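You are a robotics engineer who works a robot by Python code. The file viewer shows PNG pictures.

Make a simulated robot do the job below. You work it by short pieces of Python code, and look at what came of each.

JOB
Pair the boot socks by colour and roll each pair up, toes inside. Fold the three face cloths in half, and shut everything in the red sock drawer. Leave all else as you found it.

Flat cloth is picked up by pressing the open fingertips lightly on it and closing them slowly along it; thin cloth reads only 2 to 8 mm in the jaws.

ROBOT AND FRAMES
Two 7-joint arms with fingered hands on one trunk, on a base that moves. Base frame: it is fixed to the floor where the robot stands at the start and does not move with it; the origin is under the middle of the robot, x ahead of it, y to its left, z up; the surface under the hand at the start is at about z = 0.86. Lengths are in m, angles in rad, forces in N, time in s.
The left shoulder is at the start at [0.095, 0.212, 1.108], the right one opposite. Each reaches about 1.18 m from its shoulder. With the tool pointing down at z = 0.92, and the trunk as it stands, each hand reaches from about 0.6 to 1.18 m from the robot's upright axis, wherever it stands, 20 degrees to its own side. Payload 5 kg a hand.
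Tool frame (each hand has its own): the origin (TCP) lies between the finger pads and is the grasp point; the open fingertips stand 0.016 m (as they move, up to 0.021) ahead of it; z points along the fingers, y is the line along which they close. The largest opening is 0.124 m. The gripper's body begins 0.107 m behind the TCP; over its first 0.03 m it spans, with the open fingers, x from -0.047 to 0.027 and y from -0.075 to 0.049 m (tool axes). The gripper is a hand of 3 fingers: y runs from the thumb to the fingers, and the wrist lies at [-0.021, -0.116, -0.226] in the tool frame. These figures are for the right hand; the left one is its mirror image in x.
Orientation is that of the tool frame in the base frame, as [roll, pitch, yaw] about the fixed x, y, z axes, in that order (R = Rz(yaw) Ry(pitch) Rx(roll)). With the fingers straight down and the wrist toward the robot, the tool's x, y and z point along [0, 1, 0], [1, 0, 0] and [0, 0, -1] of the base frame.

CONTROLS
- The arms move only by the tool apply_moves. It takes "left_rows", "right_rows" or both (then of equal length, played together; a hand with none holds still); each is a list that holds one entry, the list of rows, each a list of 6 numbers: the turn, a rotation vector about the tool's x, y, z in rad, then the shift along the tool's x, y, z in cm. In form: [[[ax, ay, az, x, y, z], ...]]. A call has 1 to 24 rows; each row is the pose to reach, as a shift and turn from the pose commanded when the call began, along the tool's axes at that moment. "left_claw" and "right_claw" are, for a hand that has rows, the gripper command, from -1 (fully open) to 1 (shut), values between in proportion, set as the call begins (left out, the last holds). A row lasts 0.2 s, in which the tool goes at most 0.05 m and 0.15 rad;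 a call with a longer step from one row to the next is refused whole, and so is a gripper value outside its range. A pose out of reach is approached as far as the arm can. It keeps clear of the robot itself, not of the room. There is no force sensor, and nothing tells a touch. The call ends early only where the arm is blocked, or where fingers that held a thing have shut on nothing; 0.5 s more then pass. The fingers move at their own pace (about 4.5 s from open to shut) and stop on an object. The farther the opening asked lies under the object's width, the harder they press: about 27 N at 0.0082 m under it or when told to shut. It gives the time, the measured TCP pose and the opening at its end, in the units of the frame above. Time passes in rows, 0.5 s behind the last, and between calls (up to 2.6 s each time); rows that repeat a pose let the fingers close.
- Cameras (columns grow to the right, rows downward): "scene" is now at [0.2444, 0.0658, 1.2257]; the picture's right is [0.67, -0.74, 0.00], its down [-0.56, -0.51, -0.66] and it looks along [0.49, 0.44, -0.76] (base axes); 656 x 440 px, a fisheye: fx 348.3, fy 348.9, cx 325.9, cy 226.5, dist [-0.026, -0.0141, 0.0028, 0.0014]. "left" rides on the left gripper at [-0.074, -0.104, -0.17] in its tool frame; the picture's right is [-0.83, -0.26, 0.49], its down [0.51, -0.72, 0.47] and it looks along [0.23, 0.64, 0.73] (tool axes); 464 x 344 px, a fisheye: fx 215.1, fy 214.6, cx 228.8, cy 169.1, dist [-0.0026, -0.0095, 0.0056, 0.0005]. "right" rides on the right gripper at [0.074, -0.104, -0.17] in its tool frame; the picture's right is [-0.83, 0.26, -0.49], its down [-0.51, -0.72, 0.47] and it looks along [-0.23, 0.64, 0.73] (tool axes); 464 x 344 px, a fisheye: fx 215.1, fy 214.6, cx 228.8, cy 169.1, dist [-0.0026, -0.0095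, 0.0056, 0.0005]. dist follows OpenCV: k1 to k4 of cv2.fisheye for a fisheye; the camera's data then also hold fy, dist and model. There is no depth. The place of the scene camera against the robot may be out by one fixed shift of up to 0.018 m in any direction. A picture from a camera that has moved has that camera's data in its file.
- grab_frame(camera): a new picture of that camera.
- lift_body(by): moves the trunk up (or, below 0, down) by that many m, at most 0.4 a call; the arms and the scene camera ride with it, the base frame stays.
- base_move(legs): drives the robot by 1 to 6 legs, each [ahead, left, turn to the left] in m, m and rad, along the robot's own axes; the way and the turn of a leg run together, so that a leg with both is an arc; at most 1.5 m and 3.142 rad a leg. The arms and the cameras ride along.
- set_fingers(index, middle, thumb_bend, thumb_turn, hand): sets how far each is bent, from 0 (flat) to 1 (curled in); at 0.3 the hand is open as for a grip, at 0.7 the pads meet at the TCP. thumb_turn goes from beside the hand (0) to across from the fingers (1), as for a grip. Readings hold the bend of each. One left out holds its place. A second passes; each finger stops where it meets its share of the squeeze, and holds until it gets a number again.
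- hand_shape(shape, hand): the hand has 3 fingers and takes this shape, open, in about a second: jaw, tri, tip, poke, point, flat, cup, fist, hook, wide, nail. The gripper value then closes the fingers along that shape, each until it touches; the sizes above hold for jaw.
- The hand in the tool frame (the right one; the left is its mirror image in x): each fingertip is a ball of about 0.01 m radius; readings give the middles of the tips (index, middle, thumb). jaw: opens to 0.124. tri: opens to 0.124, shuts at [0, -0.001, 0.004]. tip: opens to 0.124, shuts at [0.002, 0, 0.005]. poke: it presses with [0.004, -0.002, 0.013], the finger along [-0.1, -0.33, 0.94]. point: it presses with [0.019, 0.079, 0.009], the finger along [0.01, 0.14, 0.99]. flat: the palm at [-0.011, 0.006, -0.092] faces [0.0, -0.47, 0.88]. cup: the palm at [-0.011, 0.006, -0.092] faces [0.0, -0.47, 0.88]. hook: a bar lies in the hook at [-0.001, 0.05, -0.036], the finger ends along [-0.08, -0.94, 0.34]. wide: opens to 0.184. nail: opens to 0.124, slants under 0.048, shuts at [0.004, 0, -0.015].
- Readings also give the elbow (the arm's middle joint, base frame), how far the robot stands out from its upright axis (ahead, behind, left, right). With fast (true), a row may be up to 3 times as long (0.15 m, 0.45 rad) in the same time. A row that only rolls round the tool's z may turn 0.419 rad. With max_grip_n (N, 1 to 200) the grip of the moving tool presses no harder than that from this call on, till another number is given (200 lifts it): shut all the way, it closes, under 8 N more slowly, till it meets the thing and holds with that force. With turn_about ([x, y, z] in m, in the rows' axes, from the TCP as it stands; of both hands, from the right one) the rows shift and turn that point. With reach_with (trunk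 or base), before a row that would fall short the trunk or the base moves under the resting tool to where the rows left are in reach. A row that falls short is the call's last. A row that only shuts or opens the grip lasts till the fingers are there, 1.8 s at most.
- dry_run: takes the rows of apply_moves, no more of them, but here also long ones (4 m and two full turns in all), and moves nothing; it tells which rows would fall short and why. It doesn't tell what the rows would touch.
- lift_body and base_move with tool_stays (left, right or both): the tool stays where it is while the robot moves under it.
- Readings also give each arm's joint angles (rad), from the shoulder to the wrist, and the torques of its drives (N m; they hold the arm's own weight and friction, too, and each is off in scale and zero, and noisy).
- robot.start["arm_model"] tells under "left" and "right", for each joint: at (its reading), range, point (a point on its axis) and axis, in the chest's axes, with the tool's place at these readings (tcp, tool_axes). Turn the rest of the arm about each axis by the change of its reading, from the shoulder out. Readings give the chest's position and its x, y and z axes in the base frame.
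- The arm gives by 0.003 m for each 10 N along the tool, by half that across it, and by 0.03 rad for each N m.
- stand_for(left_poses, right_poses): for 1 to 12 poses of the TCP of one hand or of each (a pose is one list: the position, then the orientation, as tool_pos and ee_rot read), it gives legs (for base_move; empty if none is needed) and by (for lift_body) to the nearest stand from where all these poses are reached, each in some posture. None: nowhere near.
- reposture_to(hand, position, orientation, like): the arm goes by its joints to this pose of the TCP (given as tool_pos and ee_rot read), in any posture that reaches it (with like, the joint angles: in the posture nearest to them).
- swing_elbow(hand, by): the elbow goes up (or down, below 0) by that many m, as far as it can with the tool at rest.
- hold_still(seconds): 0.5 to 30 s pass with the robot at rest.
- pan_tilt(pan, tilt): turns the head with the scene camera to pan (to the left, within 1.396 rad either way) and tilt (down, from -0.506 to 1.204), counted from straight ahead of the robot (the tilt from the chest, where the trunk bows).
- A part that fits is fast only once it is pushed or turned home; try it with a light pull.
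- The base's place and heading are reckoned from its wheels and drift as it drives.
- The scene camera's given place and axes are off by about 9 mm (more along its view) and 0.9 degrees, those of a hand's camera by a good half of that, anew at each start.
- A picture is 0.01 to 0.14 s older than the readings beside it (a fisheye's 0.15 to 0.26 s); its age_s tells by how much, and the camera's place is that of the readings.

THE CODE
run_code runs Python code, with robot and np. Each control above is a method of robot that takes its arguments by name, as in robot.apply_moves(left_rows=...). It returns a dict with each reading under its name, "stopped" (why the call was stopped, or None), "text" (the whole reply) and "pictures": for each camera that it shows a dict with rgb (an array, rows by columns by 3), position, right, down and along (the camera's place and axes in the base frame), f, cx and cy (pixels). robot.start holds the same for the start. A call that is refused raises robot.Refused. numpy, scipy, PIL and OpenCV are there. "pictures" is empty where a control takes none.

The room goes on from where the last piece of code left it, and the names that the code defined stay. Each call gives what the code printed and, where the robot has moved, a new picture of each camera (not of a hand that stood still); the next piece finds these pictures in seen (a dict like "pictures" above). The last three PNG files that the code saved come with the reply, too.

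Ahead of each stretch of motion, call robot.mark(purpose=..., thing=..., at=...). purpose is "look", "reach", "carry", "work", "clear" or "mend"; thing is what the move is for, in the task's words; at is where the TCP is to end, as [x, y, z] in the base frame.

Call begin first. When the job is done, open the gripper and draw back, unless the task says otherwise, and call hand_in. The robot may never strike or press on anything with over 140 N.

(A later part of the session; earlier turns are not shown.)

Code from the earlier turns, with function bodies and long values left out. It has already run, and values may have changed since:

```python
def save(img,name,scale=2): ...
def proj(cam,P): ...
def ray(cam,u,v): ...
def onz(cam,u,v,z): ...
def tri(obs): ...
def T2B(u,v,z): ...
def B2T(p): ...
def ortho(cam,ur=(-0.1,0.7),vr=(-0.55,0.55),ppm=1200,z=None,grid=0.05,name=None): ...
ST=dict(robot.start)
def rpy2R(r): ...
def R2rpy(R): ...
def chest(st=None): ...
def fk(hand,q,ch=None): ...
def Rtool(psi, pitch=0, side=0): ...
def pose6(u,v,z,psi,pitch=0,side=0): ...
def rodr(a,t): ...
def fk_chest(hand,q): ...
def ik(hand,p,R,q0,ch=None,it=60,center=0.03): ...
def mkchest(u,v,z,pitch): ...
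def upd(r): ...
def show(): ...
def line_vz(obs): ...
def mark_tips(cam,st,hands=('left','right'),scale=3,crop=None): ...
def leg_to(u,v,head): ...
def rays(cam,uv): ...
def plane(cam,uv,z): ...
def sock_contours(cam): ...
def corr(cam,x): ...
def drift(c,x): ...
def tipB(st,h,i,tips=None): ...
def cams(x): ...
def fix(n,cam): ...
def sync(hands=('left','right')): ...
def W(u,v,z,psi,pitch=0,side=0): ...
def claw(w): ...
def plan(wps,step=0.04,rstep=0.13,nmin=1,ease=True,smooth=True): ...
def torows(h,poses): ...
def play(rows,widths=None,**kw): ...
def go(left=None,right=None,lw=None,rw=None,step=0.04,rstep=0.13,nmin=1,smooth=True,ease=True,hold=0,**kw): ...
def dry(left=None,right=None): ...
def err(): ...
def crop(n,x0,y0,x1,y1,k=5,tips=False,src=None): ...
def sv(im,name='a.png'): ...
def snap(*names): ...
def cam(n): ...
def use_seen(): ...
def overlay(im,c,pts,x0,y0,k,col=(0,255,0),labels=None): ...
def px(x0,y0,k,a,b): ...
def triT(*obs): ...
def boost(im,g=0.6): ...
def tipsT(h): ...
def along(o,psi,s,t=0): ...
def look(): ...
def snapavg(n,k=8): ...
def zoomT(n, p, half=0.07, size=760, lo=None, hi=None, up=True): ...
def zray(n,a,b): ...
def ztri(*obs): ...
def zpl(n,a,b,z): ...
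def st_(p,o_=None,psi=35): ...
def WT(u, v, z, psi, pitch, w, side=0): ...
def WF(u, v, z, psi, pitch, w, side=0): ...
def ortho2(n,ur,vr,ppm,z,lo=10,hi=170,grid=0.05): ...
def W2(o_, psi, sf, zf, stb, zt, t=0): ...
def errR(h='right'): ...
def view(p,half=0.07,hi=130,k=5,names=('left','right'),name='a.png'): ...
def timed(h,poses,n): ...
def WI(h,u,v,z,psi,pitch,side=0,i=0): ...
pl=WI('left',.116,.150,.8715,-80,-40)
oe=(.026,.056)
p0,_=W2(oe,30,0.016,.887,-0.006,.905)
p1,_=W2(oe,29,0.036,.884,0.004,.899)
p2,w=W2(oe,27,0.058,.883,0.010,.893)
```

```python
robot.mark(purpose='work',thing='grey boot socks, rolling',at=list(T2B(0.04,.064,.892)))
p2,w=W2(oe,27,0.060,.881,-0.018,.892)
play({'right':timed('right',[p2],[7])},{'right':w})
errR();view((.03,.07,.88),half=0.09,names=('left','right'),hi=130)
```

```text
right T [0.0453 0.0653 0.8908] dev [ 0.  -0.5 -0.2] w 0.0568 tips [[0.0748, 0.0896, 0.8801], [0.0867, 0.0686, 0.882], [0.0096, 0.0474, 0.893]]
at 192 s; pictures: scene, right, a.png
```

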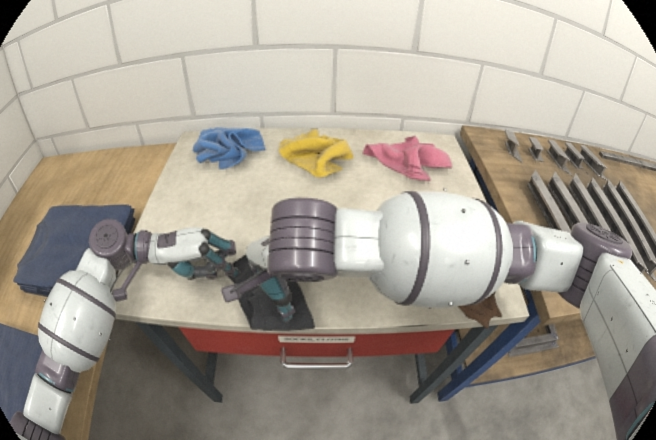

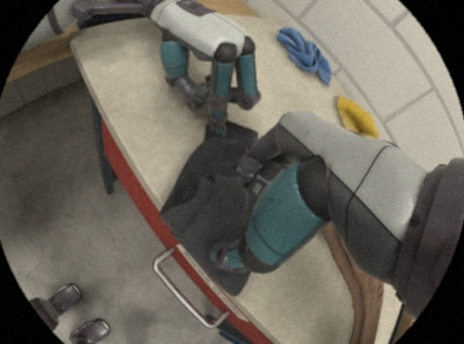

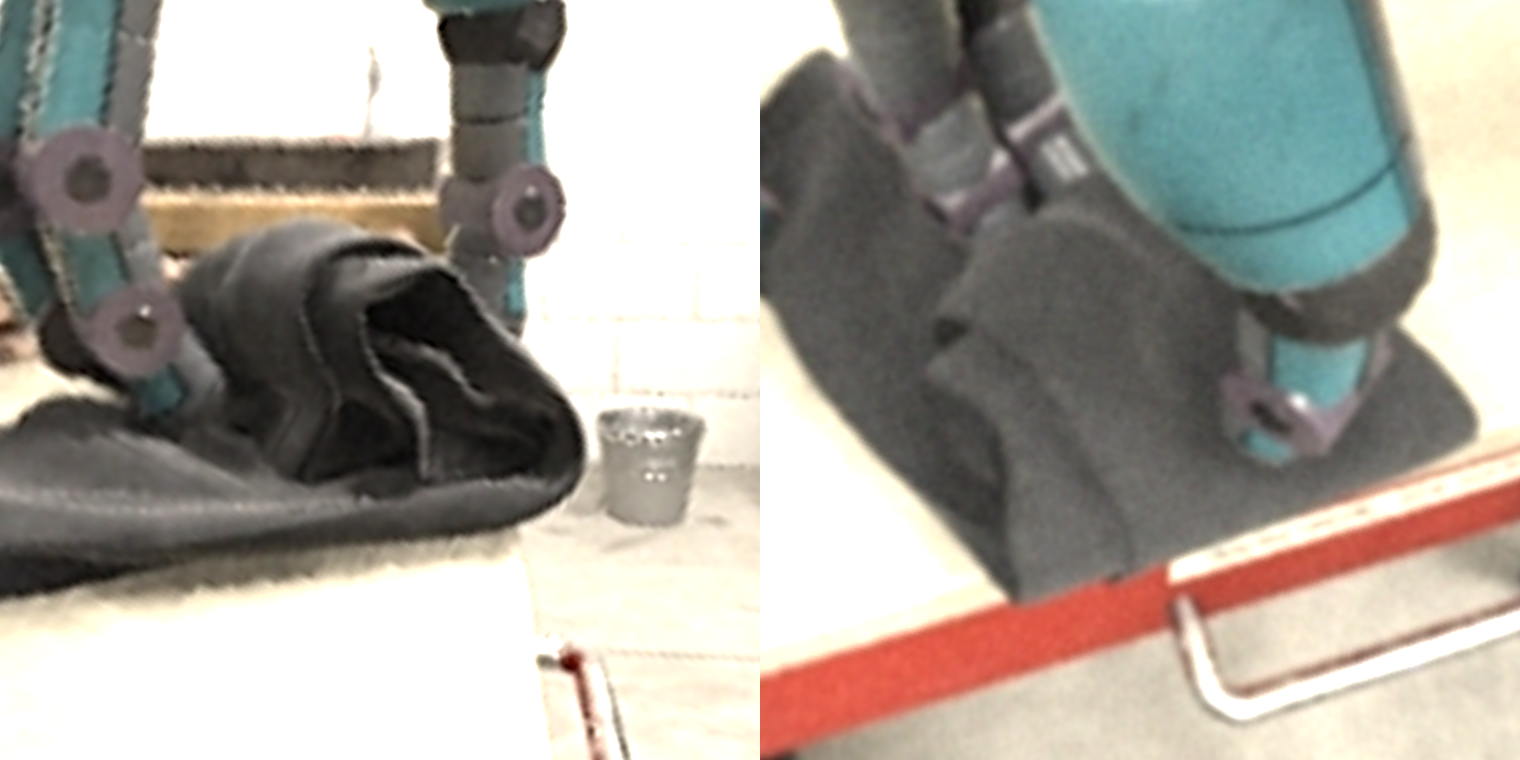

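```python
robot.mark(purpose='work',thing='grey boot socks, rolling',at=list(T2B(-.012,.045,.85)))
w=0.062
go(right=[WF(.090,.082,.900,26,2,w),WF(.070,.072,.932,22,-18,w),WF(.036,.058,.932,16,-40,w),WF(.032,.056,.905,14,-44,w),WF(.033,.056,.879,13,-44,w)],rw=w,step=0.012,rstep=0.13)
errR()
go(left=[WI('left',.117,.165,.892,-80,-40),WI('left',.125,.22,.90,-85,-38)],right=[WF(.030,.055,.879,13,-45,w),WF(.001,.048,.879,12,-62,w)],step=0.012)
errR();view((.01,.055,.872),half=0.08,names=('left','right'),hi=150)
```

```text
right T [6.000e-04 4.850e-02 8.556e-01] dev [-0.3 -0.1  1.5] w 0.0622 tips [[0.0313, 0.0649, 0.881], [0.0358, 0.0411, 0.8804], [-0.0256, 0.0418, 0.823]]
right T [-0.0221  0.0432  0.846 ] dev [0.1 0.1 0.9] w 0.0619 tips [[-0.0015, 0.0566, 0.879], [0.0039, 0.0335, 0.8797], [-0.0372, 0.0391, 0.8066]]
at 198 s; pictures: scene, right, left, a.png
```

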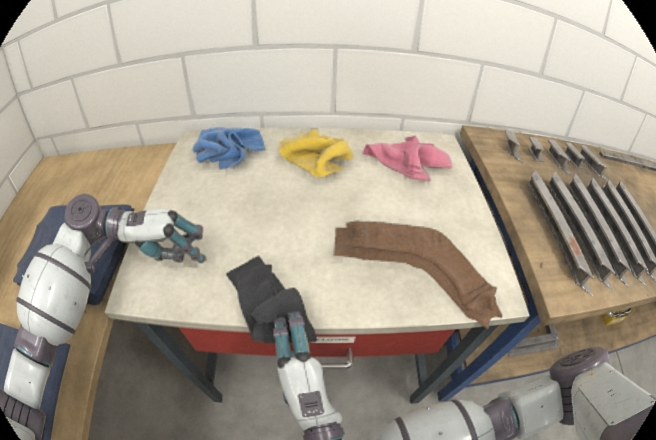

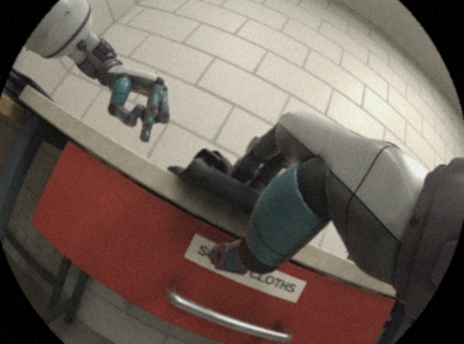

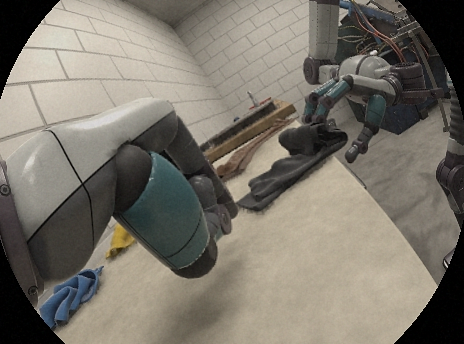

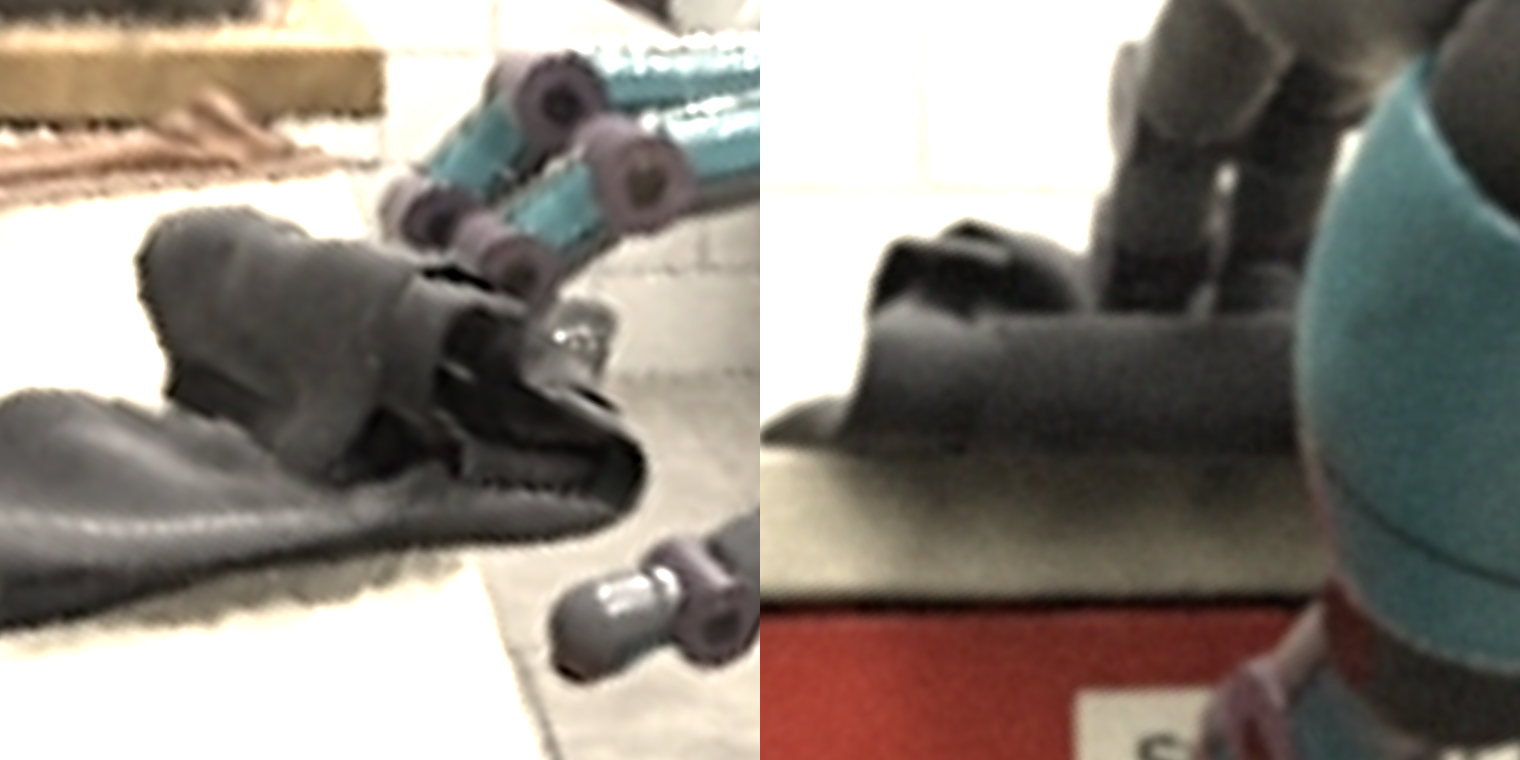

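```python
oe=(0.0,0.047)
robot.mark(purpose='work',thing='grey boot socks, rolling',at=list(T2B(0.068,.088,.91)))
pB,_=W2(oe,12,0.001,.879,-0.018,.838);pC,_=W2(oe,12,0.0,.882,-0.015,.853);pD=WT(-.013,.044,.863,12,-62,0)
play({'right':timed('right',[pB,pC,pD,pD],[6,3,3,2])},{'right':0})
errR();print(ST['right_fingertips'])
go(right=[W(-.003,.048,.905,15,-38),W(.014,.056,.928,22,0),W(.040,.070,.928,29,30),W(.066,.087,.912,34,48)],step=0.014,rstep=0.14)
errR();view((.055,.08,.885),half=0.08,names=('left','right','scene'),hi=130)
```

```text
right T [-0.0119  0.0448  0.8747] dev [-0.   0.5  1. ] w 0.0014 tips [[-0.0046, 0.0552, 0.8818], [0.002, 0.0315, 0.8815], [-0.0151, 0.0442, 0.8606]]
[[0.0086, 0.0106, 0.005], [-0.0159, 0.011, 0.0063], [0.0001, -0.014, 0.0036]]
right T [0.0658 0.0871 0.9129] dev [-0.2  0.1  0.9] w 0.0 tips [[0.0609, 0.0974, 0.9035], [0.0756, 0.0758, 0.9037], [0.0558, 0.0804, 0.9209]]
at 205 s; pictures: scene, right, a.png
```

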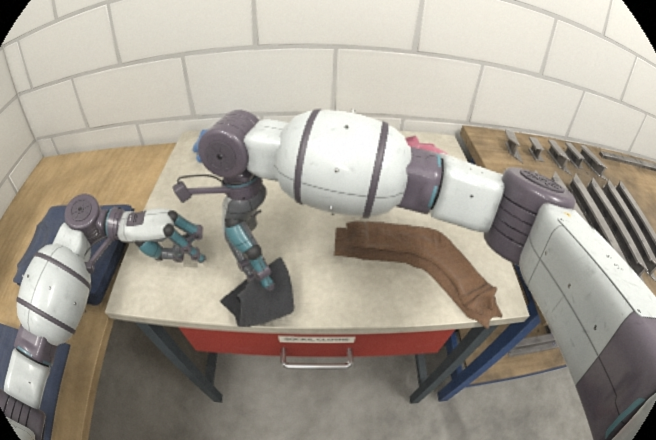

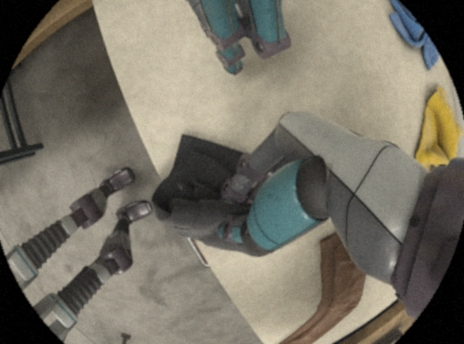

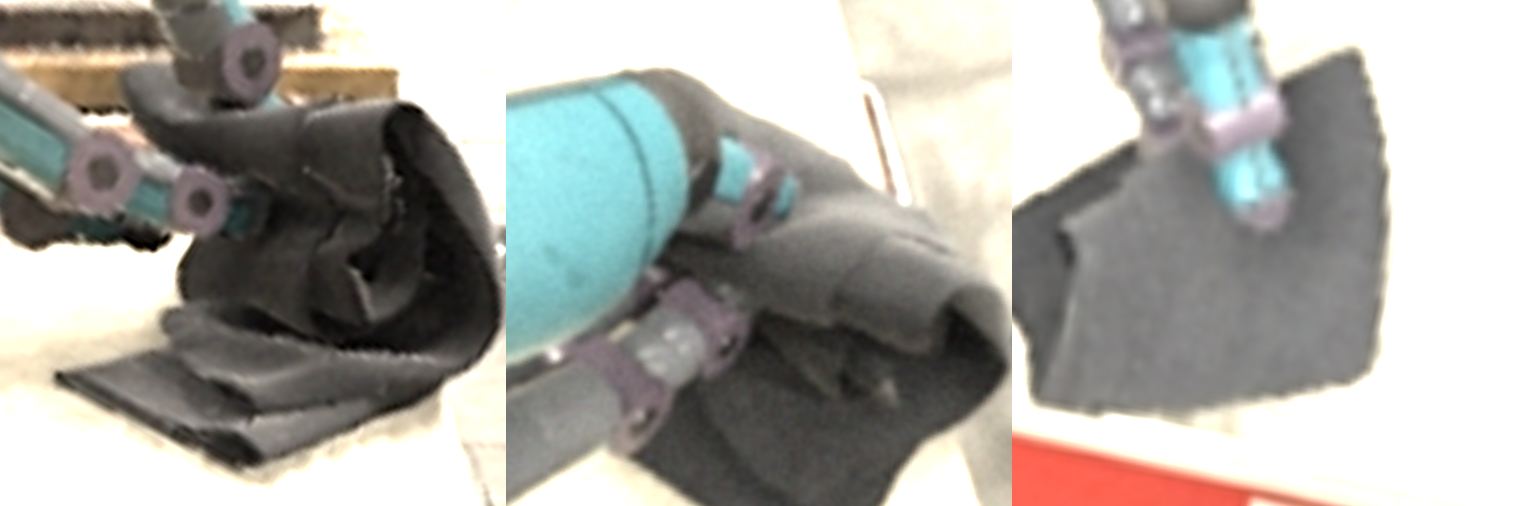

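```python
sv(np.hstack([ortho2('scene',(-0.05,0.2),(-0.02,0.23),2800,0.866),ortho2('right',(-0.05,0.2),(-0.02,0.23),2800,0.866)]),'b.png')
sv(np.hstack([zoomT('left',(.045,.09,.89),half=0.075,lo=5,hi=100),zoomT('right',(.05,.10,.875),half=0.09,lo=10,hi=110)]))
```

```text
at 205 s; pictures: b.png, a.png
```

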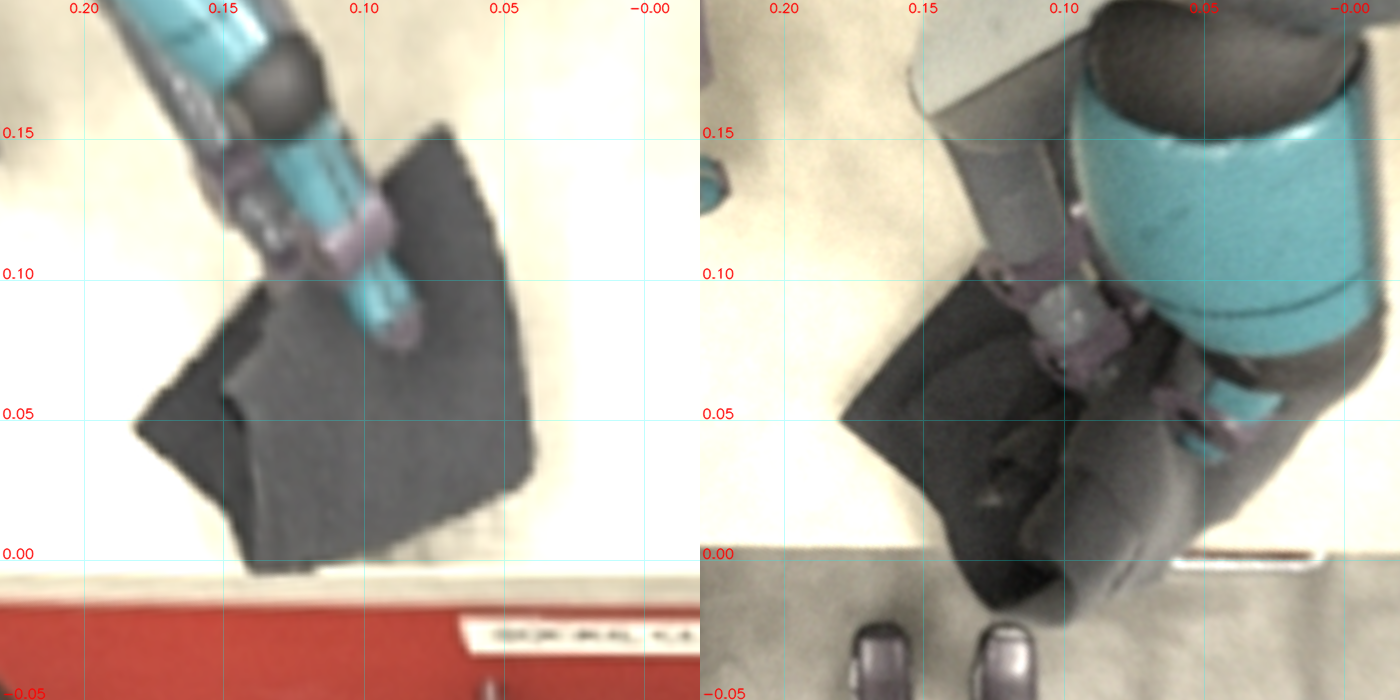

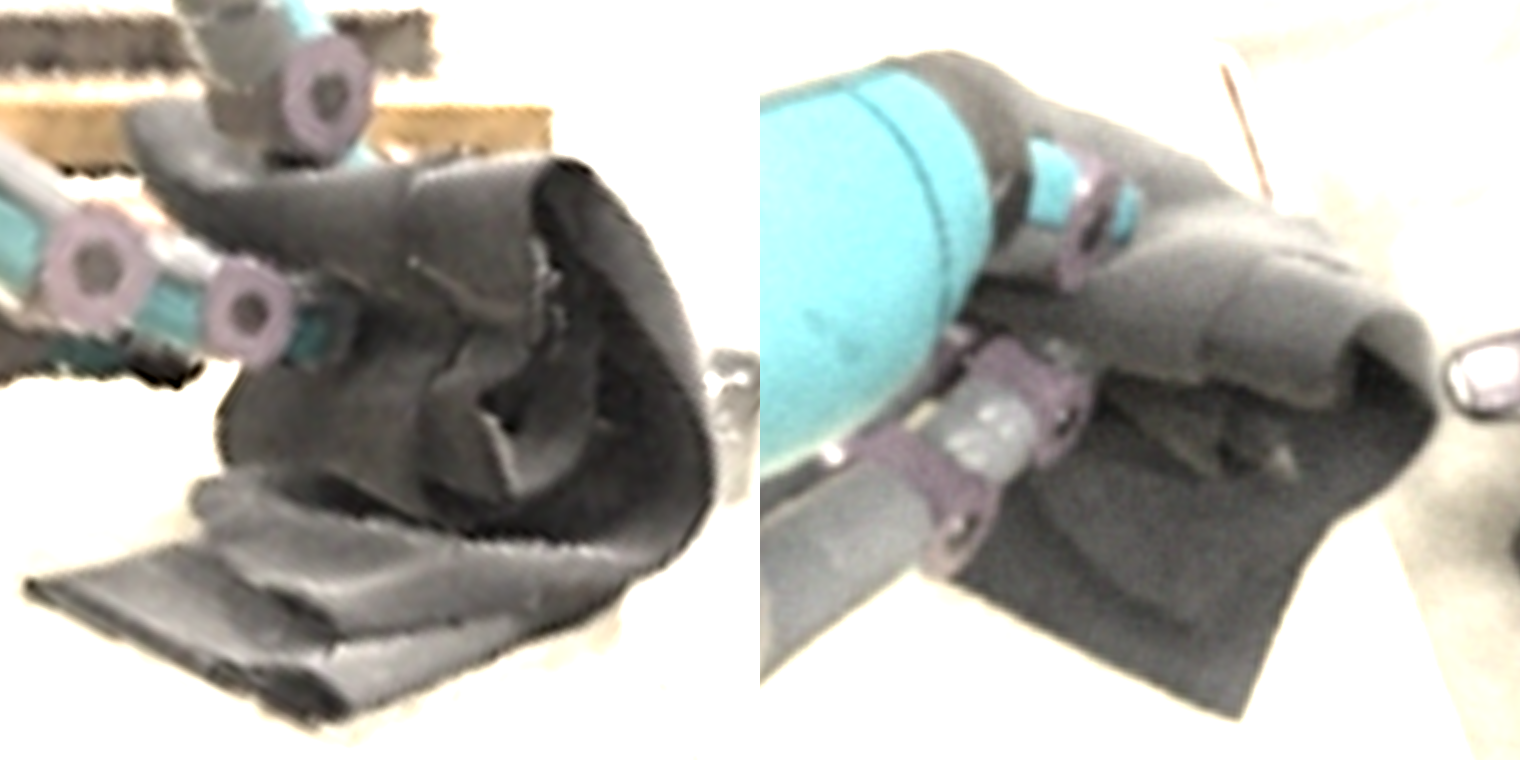

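```python
robot.mark(purpose='work',thing='grey boot socks, rolling',at=list(T2B(0.09,.125,.895)))
go(right=[W(.069,.098,.908,41,48),W(.074,.110,.898,47,47)],step=0.008,rstep=0.08)
oe=(.074,.110)
p0,_=W2(oe,47,0.018,.886,-0.008,.904);p1,_=W2(oe,47,0.040,.882,-0.006,.900);p2,w=W2(oe,47,0.066,.879,-0.006,.898)
play({'right':timed('right',[p0,p1,p2],[2,4,4])},{'right':w})
errR();view((.06,.095,.88),half=0.08,names=('left','right'),hi=120)
```

```text
right T [0.0949 0.1325 0.8933] dev [-0.3 -0.2  0.4] w 0.0554 tips [[0.1125, 0.1633, 0.879], [0.1296, 0.1463, 0.8789], [0.069, 0.1042, 0.9002]]
at 215 s; pictures: scene, right, a.png
```

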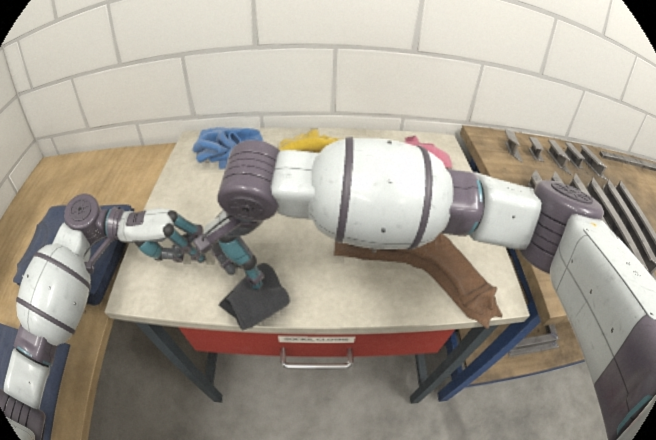

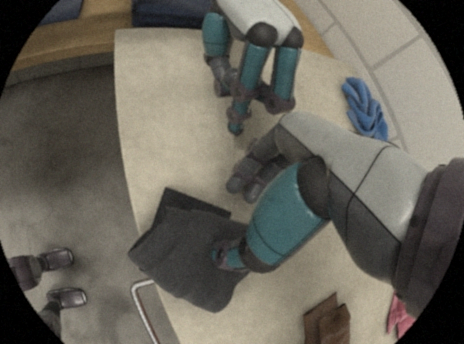

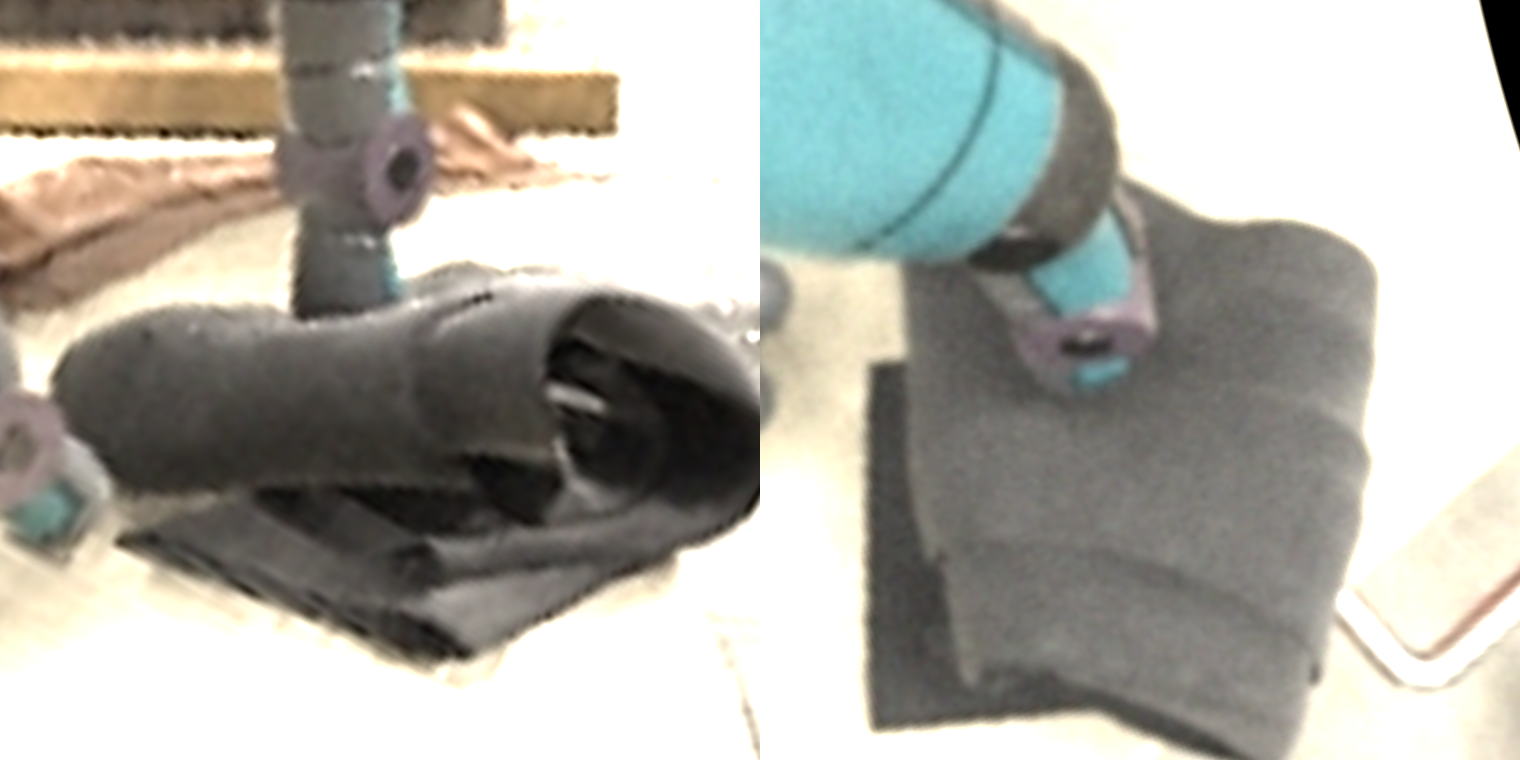

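```python
robot.mark(purpose='clear',thing='grey sock roll',at=list(T2B(.095,.13,.96)))
go(right=[W(.097,.135,.925,46,10),W(.09,.10,.965,42,5)],left=[WI('left',.135,.235,.93,-87,-33),WI('left',.16,.22,.975,-90,-25)],step=0.03)
robot.mark(purpose='reach',thing='brown boot socks',at=list(T2B(.04,-.335,.93)))
go(right=[W(.06,-.15,.97,36,3),W(.035,-.335,.93,32,3)],left=[WI('left',.195,.03,.975,-90,-22),WI('left',.208,-.105,.915,-90,-20)],rw=0.045,step=0.042)
err();show()
view((.04,-.335,.87),half=0.08,names=('left','right','scene'),hi=220)
sv(np.hstack([ortho2('scene',(-0.05,0.3),(-0.45,0.0),1700,0.866,hi=230),ortho2('right',(-0.05,0.3),(-0.45,0.0),1700,0.866,hi=230)]),'b.png')
```

```text
left T [ 0.2107 -0.1019  0.9189] dev mm [-1.  -0.3  0.7] rot [ 0.    -0.005 -0.002] w 0.0 tips z [0.9157, 0.9716, 0.9654] tq [41.46, 1.03, 13.38, 10.69, 0.7, 1.19, 0.17]
right T [ 0.0351 -0.3347  0.9296] dev mm [ 0.1  0.3 -0.4] rot [-0.004  0.001 -0.004] w 0.0439 tips z [0.9228, 0.9232, 0.9277] tq [15.47, 18.77, 10.59, -2.48, -0.31, 0.68, -0.19]
left T [ 0.2107 -0.1019  0.9189] w 0.0 elbow [-0.11  0.34  0.97] q [1.028, 0.34, -0.682, 1.587, 1.433, -1.239, -0.864]
right T [ 0.0351 -0.3347  0.9296] w 0.0439 elbow [-0.36 -0.69  1.27] q [1.339, 1.489, -1.349, 2.276, 1.105, -0.756, 0.342]
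at 219 s; pictures: scene, right, left, a.png, b.png
```

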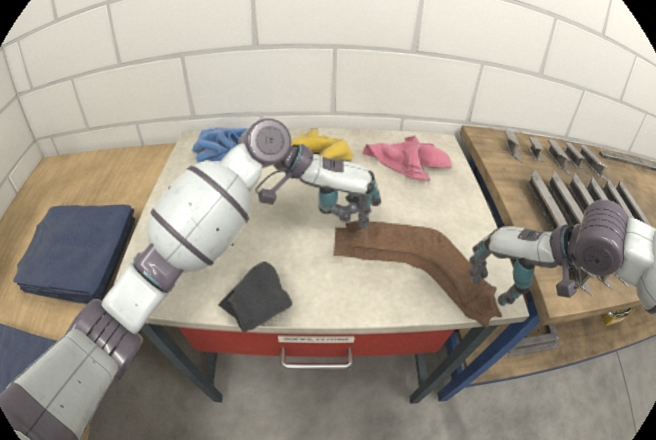

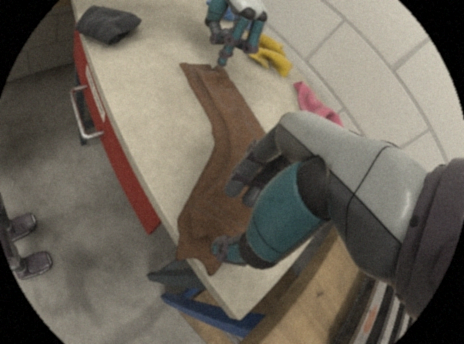

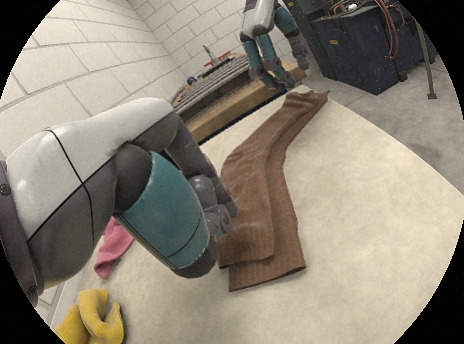

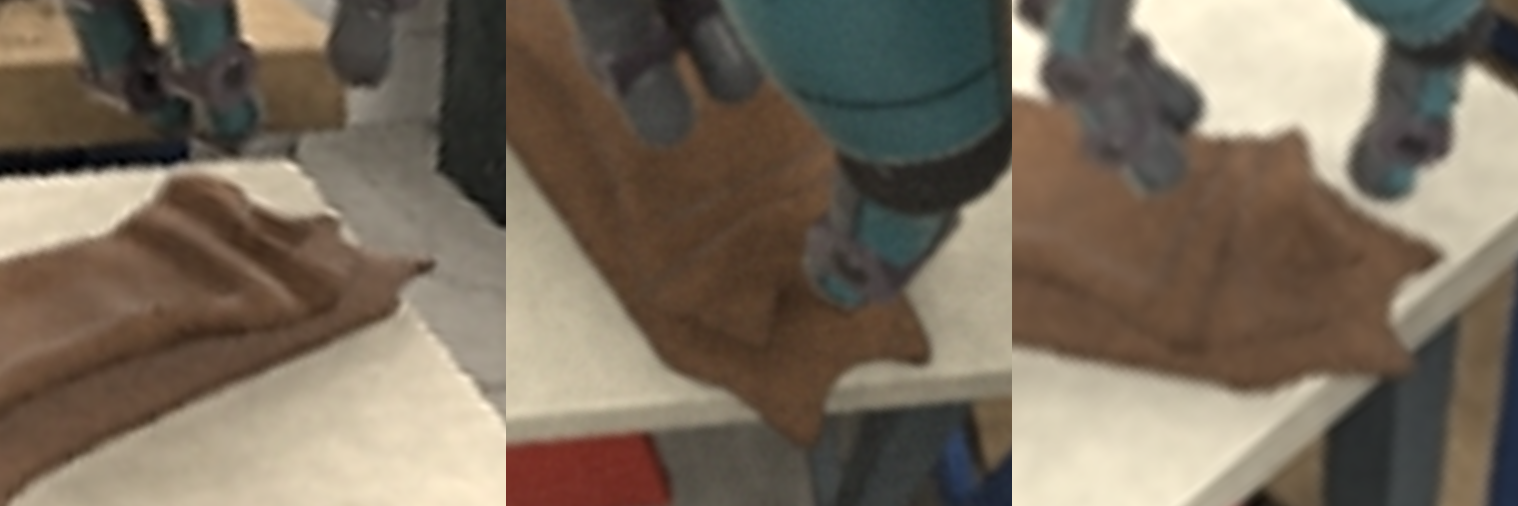

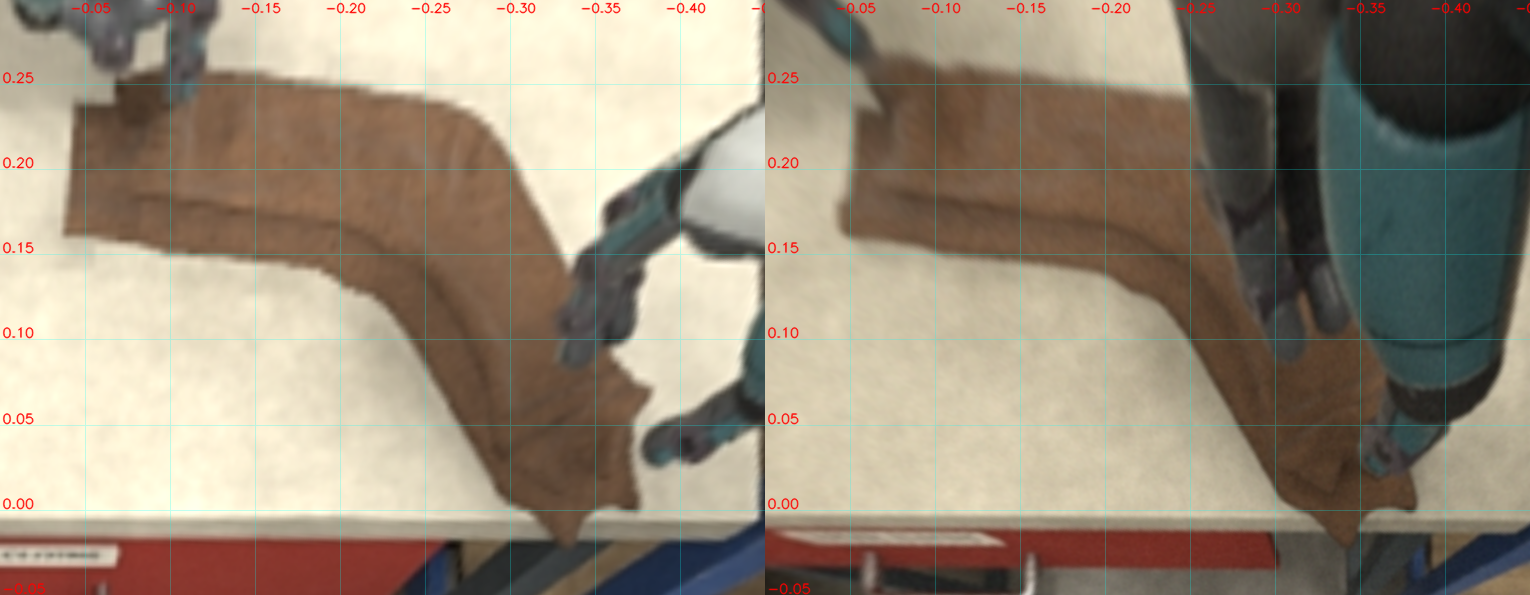

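```python
w=0.045
robot.mark(purpose='work',thing='brown boot socks, toes over the edge',at=list(T2B(-.008,-.225,.88)))
go(left=[WI('left',.208,-.122,.89,-90,-20),WI('left',.208,-.125,.8705,-90,-20)],right=[WF(.077,-.319,.892,32,8,w),WF(.078,-.318,.8715,32,10,w)],step=0.012)
err()
go(left=[WI('left',.226,-.108,.8705,-92,-20),WI('left',.236,-.090,.8705,-94,-20)],right=[WF(.062,-.268,.8715,20,11,w),WF(.022,-.22,.8715,8,10,w)],step=0.015,rstep=0.08)
err();show();view((0.0,-.225,.865),half=0.08,names=('left','right','scene'),hi=220)
sv(np.hstack([ortho2('scene',(-0.1,0.32),(-0.35,0.05),1700,0.866,hi=230),ortho2('right',(-0.1,0.32),(-0.35,0.05),1700,0.866,hi=230)]),'b.png')
```

```text
left T [ 0.2103 -0.1226  0.875 ] dev mm [-1.4 -1.1  1.3] rot [-0.002 -0.002 -0.002] w 0.0 tips z [0.8718, 0.9277, 0.9214] tq [41.06, -0.64, 12.58, 11.67, 0.75, 0.82, 0.18]
right T [ 0.0517 -0.3344  0.8826] dev mm [0.1 0.1 0.5] rot [-0.004 -0.    -0.002] w 0.0439 tips z [0.872, 0.8724, 0.8846] tq [18.23, 16.55, 9.15, -3.87, 0.01, 0.59, -0.18]
left T [ 0.2392 -0.0876  0.8752] dev mm [-0.8 -0.7  1.5] rot [-0.002  0.     0.005] w 0.0 tips z [0.8724, 0.928, 0.9216] tq [41.85, 0.98, 12.5, 10.84, 0.71, 0.67, 0.07]
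right T [-0.0088 -0.2244  0.8825] dev mm [ 0.1 -0.   0.4] rot [-0.002  0.002  0.   ] w 0.0442 tips z [0.8716, 0.8722, 0.8848] tq [16.03, 15.91, 7.05, -2.21, -0.12, 0.31, -0.29]
left T [ 0.2392 -0.0876  0.8752] w 0.0 elbow [-0.1   0.33  0.97] q [1.049, 0.309, -0.679, 1.407, 1.503, -1.279, -1.07]
right T [-0.0088 -0.2244  0.8825] w 0.0442 elbow [-0.26 -0.65  1.2 ] q [1.295, 1.211, -1.426, 2.424, 0.656, -1.237, 1.176]
at 224 s; pictures: scene, right, left, a.png, b.png
```

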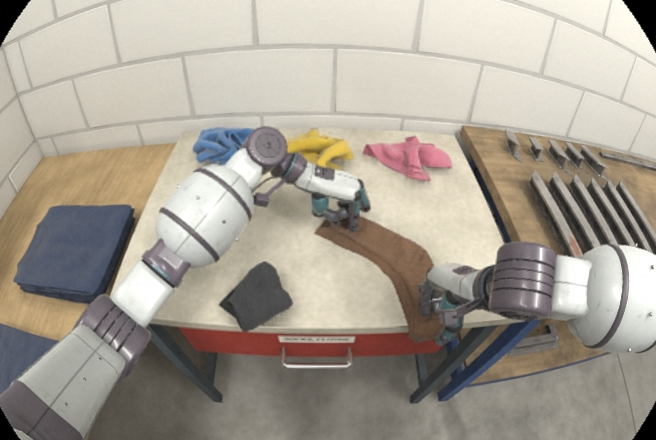

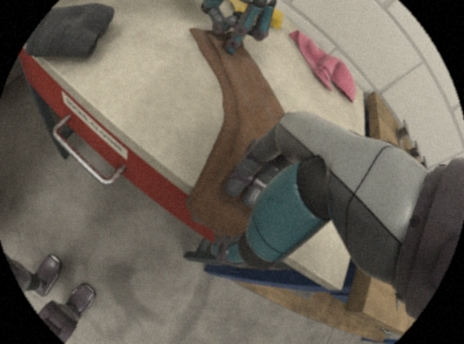

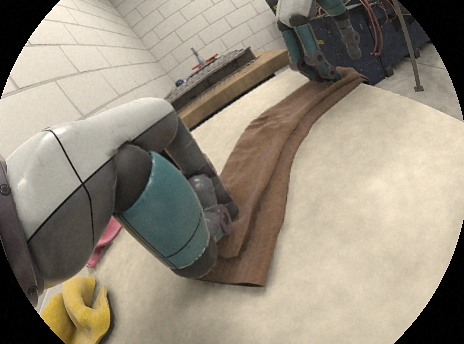

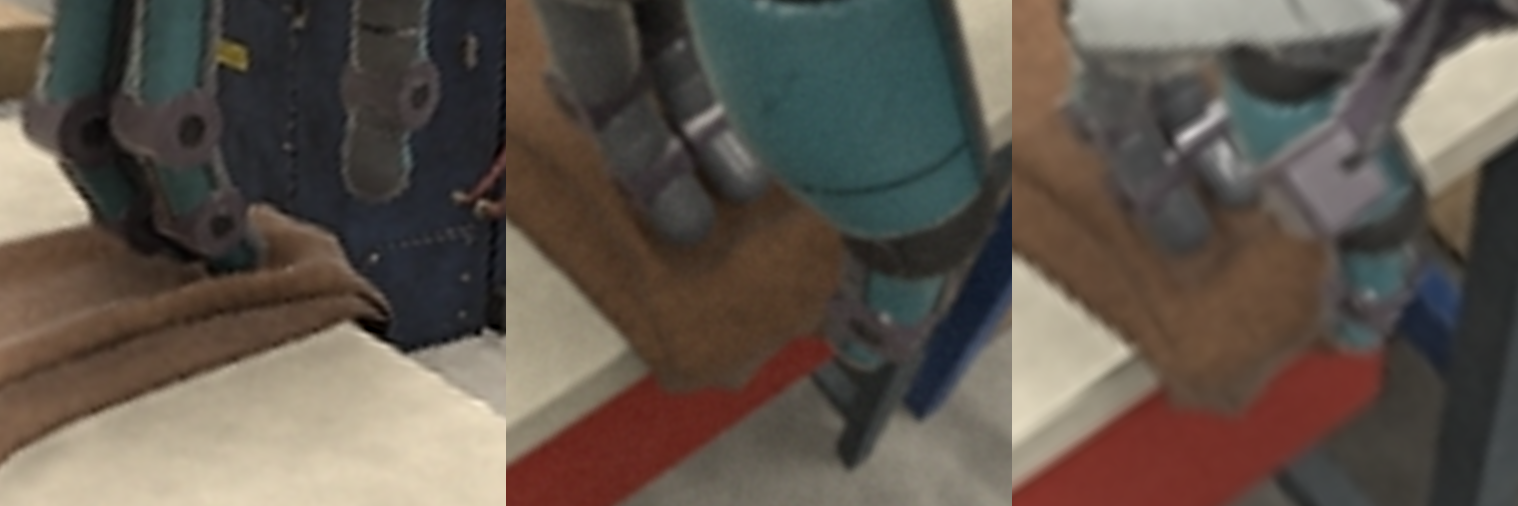

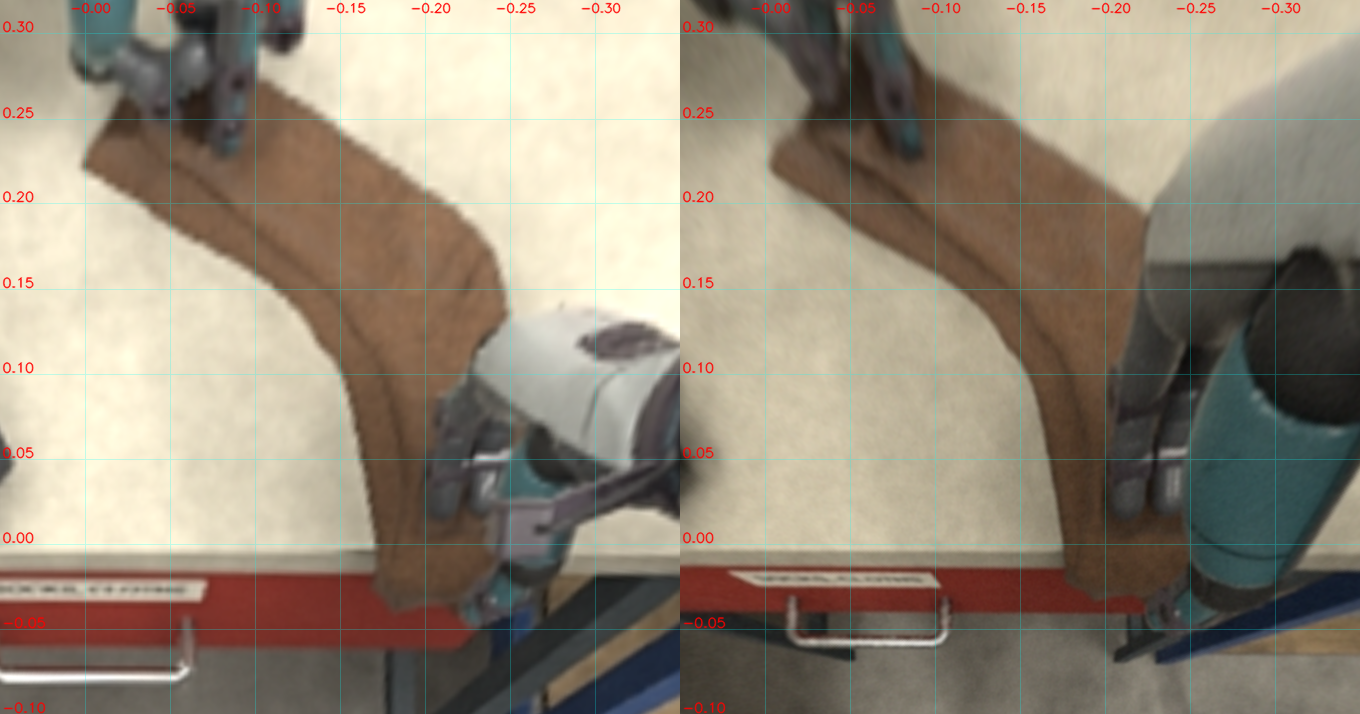

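```python
w=0.068
path=[WF(.021,-.22,.872,8,2,0.057),WF(.017,-.2205,.872,8,-22,w),WF(.013,-.221,.872,8,-48,w),WF(.010,-.2215,.872,8,-70,w)]
r=dry(right=path)
if 'every row' in r['text']:
    robot.mark(purpose='reach',thing='brown boot socks, toes',at=list(path[-1][0]))
    go(right=path,left=[WI('left',.236,-.088,.89,-94,-20),WI('left',.225,-.075,.905,-92,-22),WI('left',.19,-.065,.915,-90,-26),WI('left',.16,-.06,.915,-88,-28)],rw=w,step=0.012,rstep=0.13)
    errR();show();view((-0.01,-.22,.855),half=0.07,names=('left','right'),hi=220)
```

```text
right hand would fall short: row 2 (row 2: joint 4 at its end (1 is at the shoulder); short by 0.013 m and 0.279 rad; another posture of the arm reaches the last pose; with reach_with the robot looks for a place from which the rows are in reach)
right fingertips at the last pose, as now bent (base frame): [[0.583, 0.169, 0.861], [0.595, 0.147, 0.861], [0.567, 0.151, 0.799]]
at 224 s; pictures: scene
```

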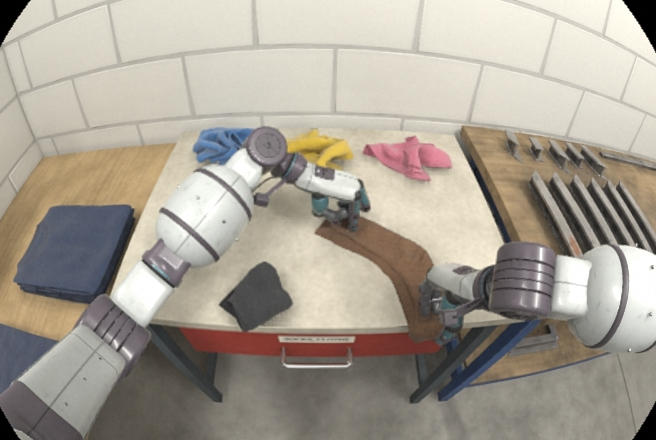

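```python
robot.mark(purpose='reach',thing='brown boot socks, toes',at=list(path[-1][0]))
r=upd(robot.lift_body(by=0.064,tool_stays='both'));err();show();print(ST['chest position'],ST['trunk travel left (down, up)'])
r=dry(right=path)
```

```text
left T [ 0.2376 -0.0876  0.8739] dev mm [-2.4 -0.8  0.2] rot [-0.002 -0.005  0.004] w 0.0 tips z [0.8714, 0.9266, 0.9203] tq [43.09, 2.08, 10.25, 9.69, -0.09, 0.0, -0.01]
right T [-0.0096 -0.2242  0.8818] dev mm [-0.8  0.2 -0.3] rot [-0.002  0.003 -0.002] w 0.0442 tips z [0.8722, 0.8715, 0.8841] tq [17.76, 11.27, 6.58, -3.44, 0.08, -0.02, -0.44]
left T [ 0.2376 -0.0876  0.8739] w 0.0 elbow [-0.12  0.3   1.05] q [0.88, 0.244, -0.726, 1.131, 1.562, -1.237, -1.274]
right T [-0.0096 -0.2242  0.8818] w 0.0442 elbow [-0.28 -0.64  1.25] q [1.112, 1.126, -1.559, 2.243, 0.593, -1.115, 1.182]
[0.0511, 0.2021, 1.3794] [-0.561, 0.003]
every row is in reach
right fingertips at the last pose, as now bent (base frame): [[0.583, 0.17, 0.861], [0.595, 0.147, 0.861], [0.567, 0.151, 0.799]]
at 226 s; pictures: scene
```

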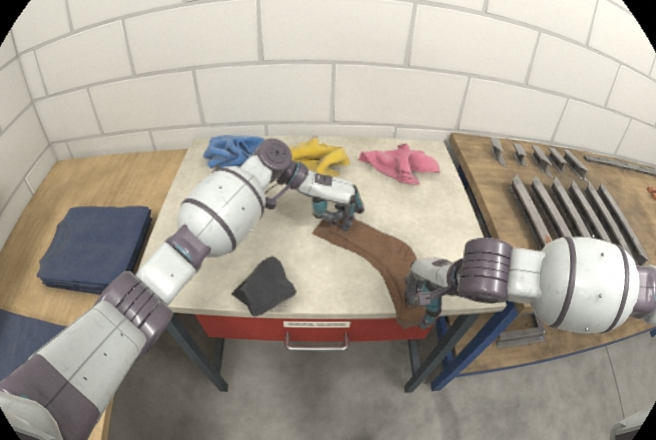

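```python
sync()
go(right=path,left=[WI('left',.236,-.088,.89,-94,-20),WI('left',.225,-.075,.905,-92,-22),WI('left',.19,-.065,.915,-90,-26),WI('left',.16,-.06,.915,-88,-28)],rw=w,step=0.012,rstep=0.13)
errR();show();view((-0.01,-.22,.855),half=0.07,names=('left','right'),hi=220)
```

```text
right T [-0.0088 -0.225   0.833 ] dev [ 0.8 -0.7  0.6] w 0.0694 tips [[0.0094, -0.2132, 0.8717], [0.0127, -0.2373, 0.8722], [-0.021, -0.2266, 0.7896]]
left T [ 0.1671 -0.0655  0.9193] w 0.0 elbow [-0.2   0.36  1.01] q [0.679, 0.386, -0.623, 1.517, 1.581, -1.124, -1.101]
right T [-0.0088 -0.225   0.833 ] w 0.0694 elbow [-0.37 -0.59  1.1 ] q [0.497, 0.97, -1.583, 1.836, -1.616, -1.429, 2.323]
at 229 s; pictures: scene, right, left, a.png
```

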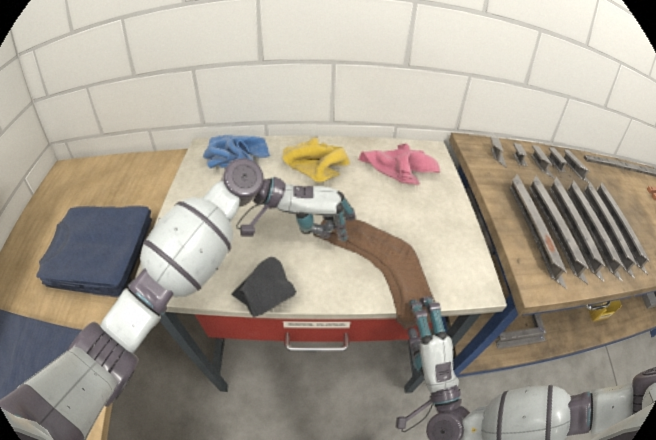

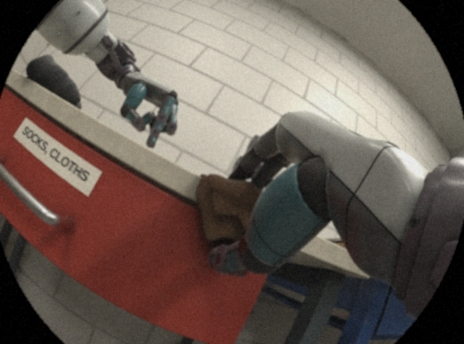

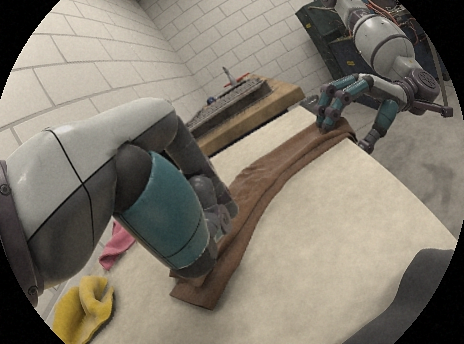

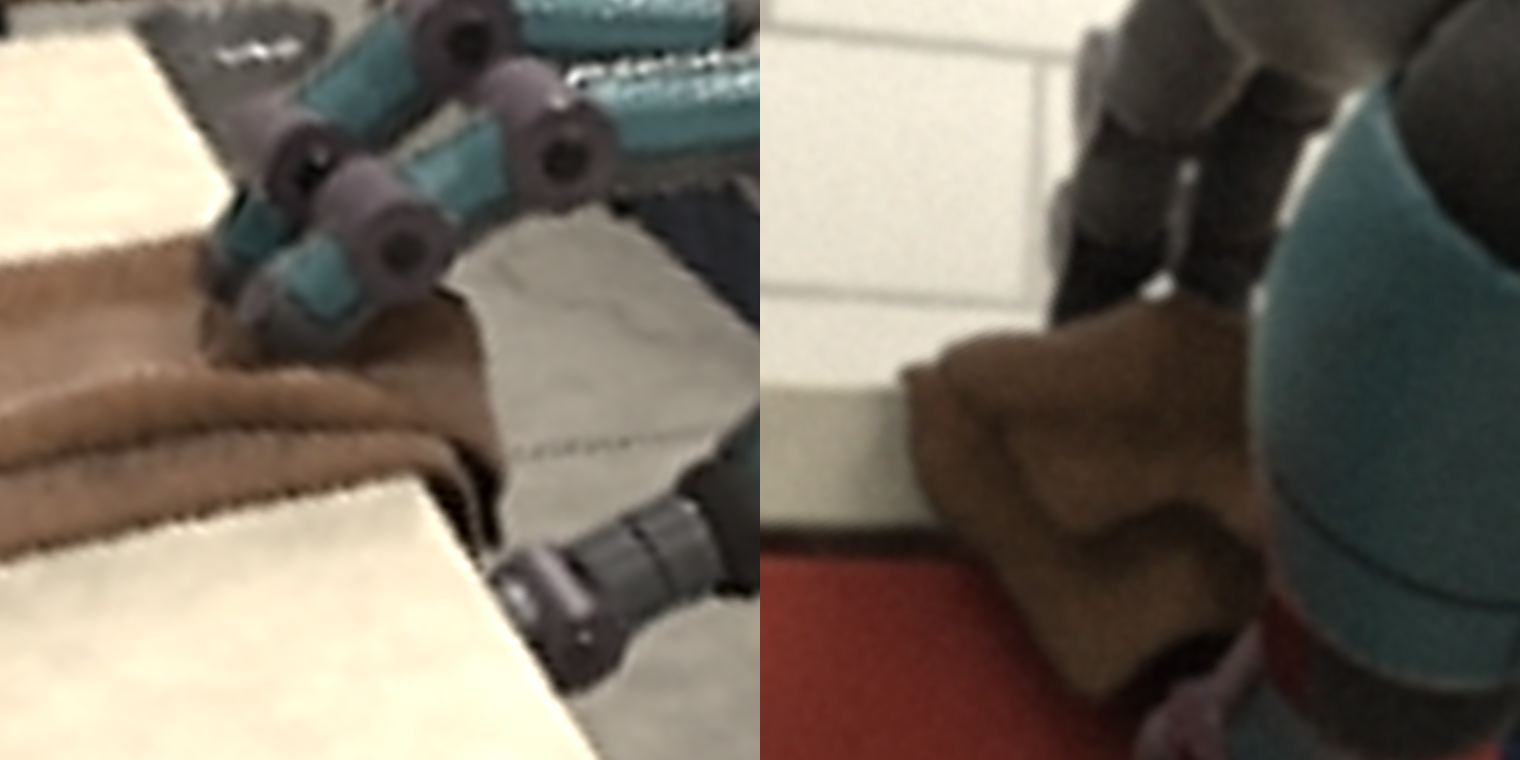

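```python
robot.mark(purpose='reach',thing='brown boot socks, toes',at=list(T2B(-.003,-.224,.895)))
w=0.069
go(right=[WT(-.014,-.225,.795,8,-68,w),WT(-.016,-.225,.803,8,-67,w),WT(-.033,-.227,.813,8,-66,w),WT(-.042,-.228,.830,8,-65,w),WT(-.030,-.226,.845,8,-64,w),WT(-.017,-.224,.853,8,-63,w)],step=0.009)
errR();view((-0.02,-.22,.86),half=0.06,names=('left','right'),hi=200)
```

```text
right T [-0.     -0.2218  0.894 ] dev [ 0.5 -0.2 -0.5] w 0.0694 tips [[0.0228, -0.2095, 0.93], [0.0262, -0.2335, 0.9304], [-0.0175, -0.2241, 0.8525]]
at 232 s; pictures: scene, right, a.png
```

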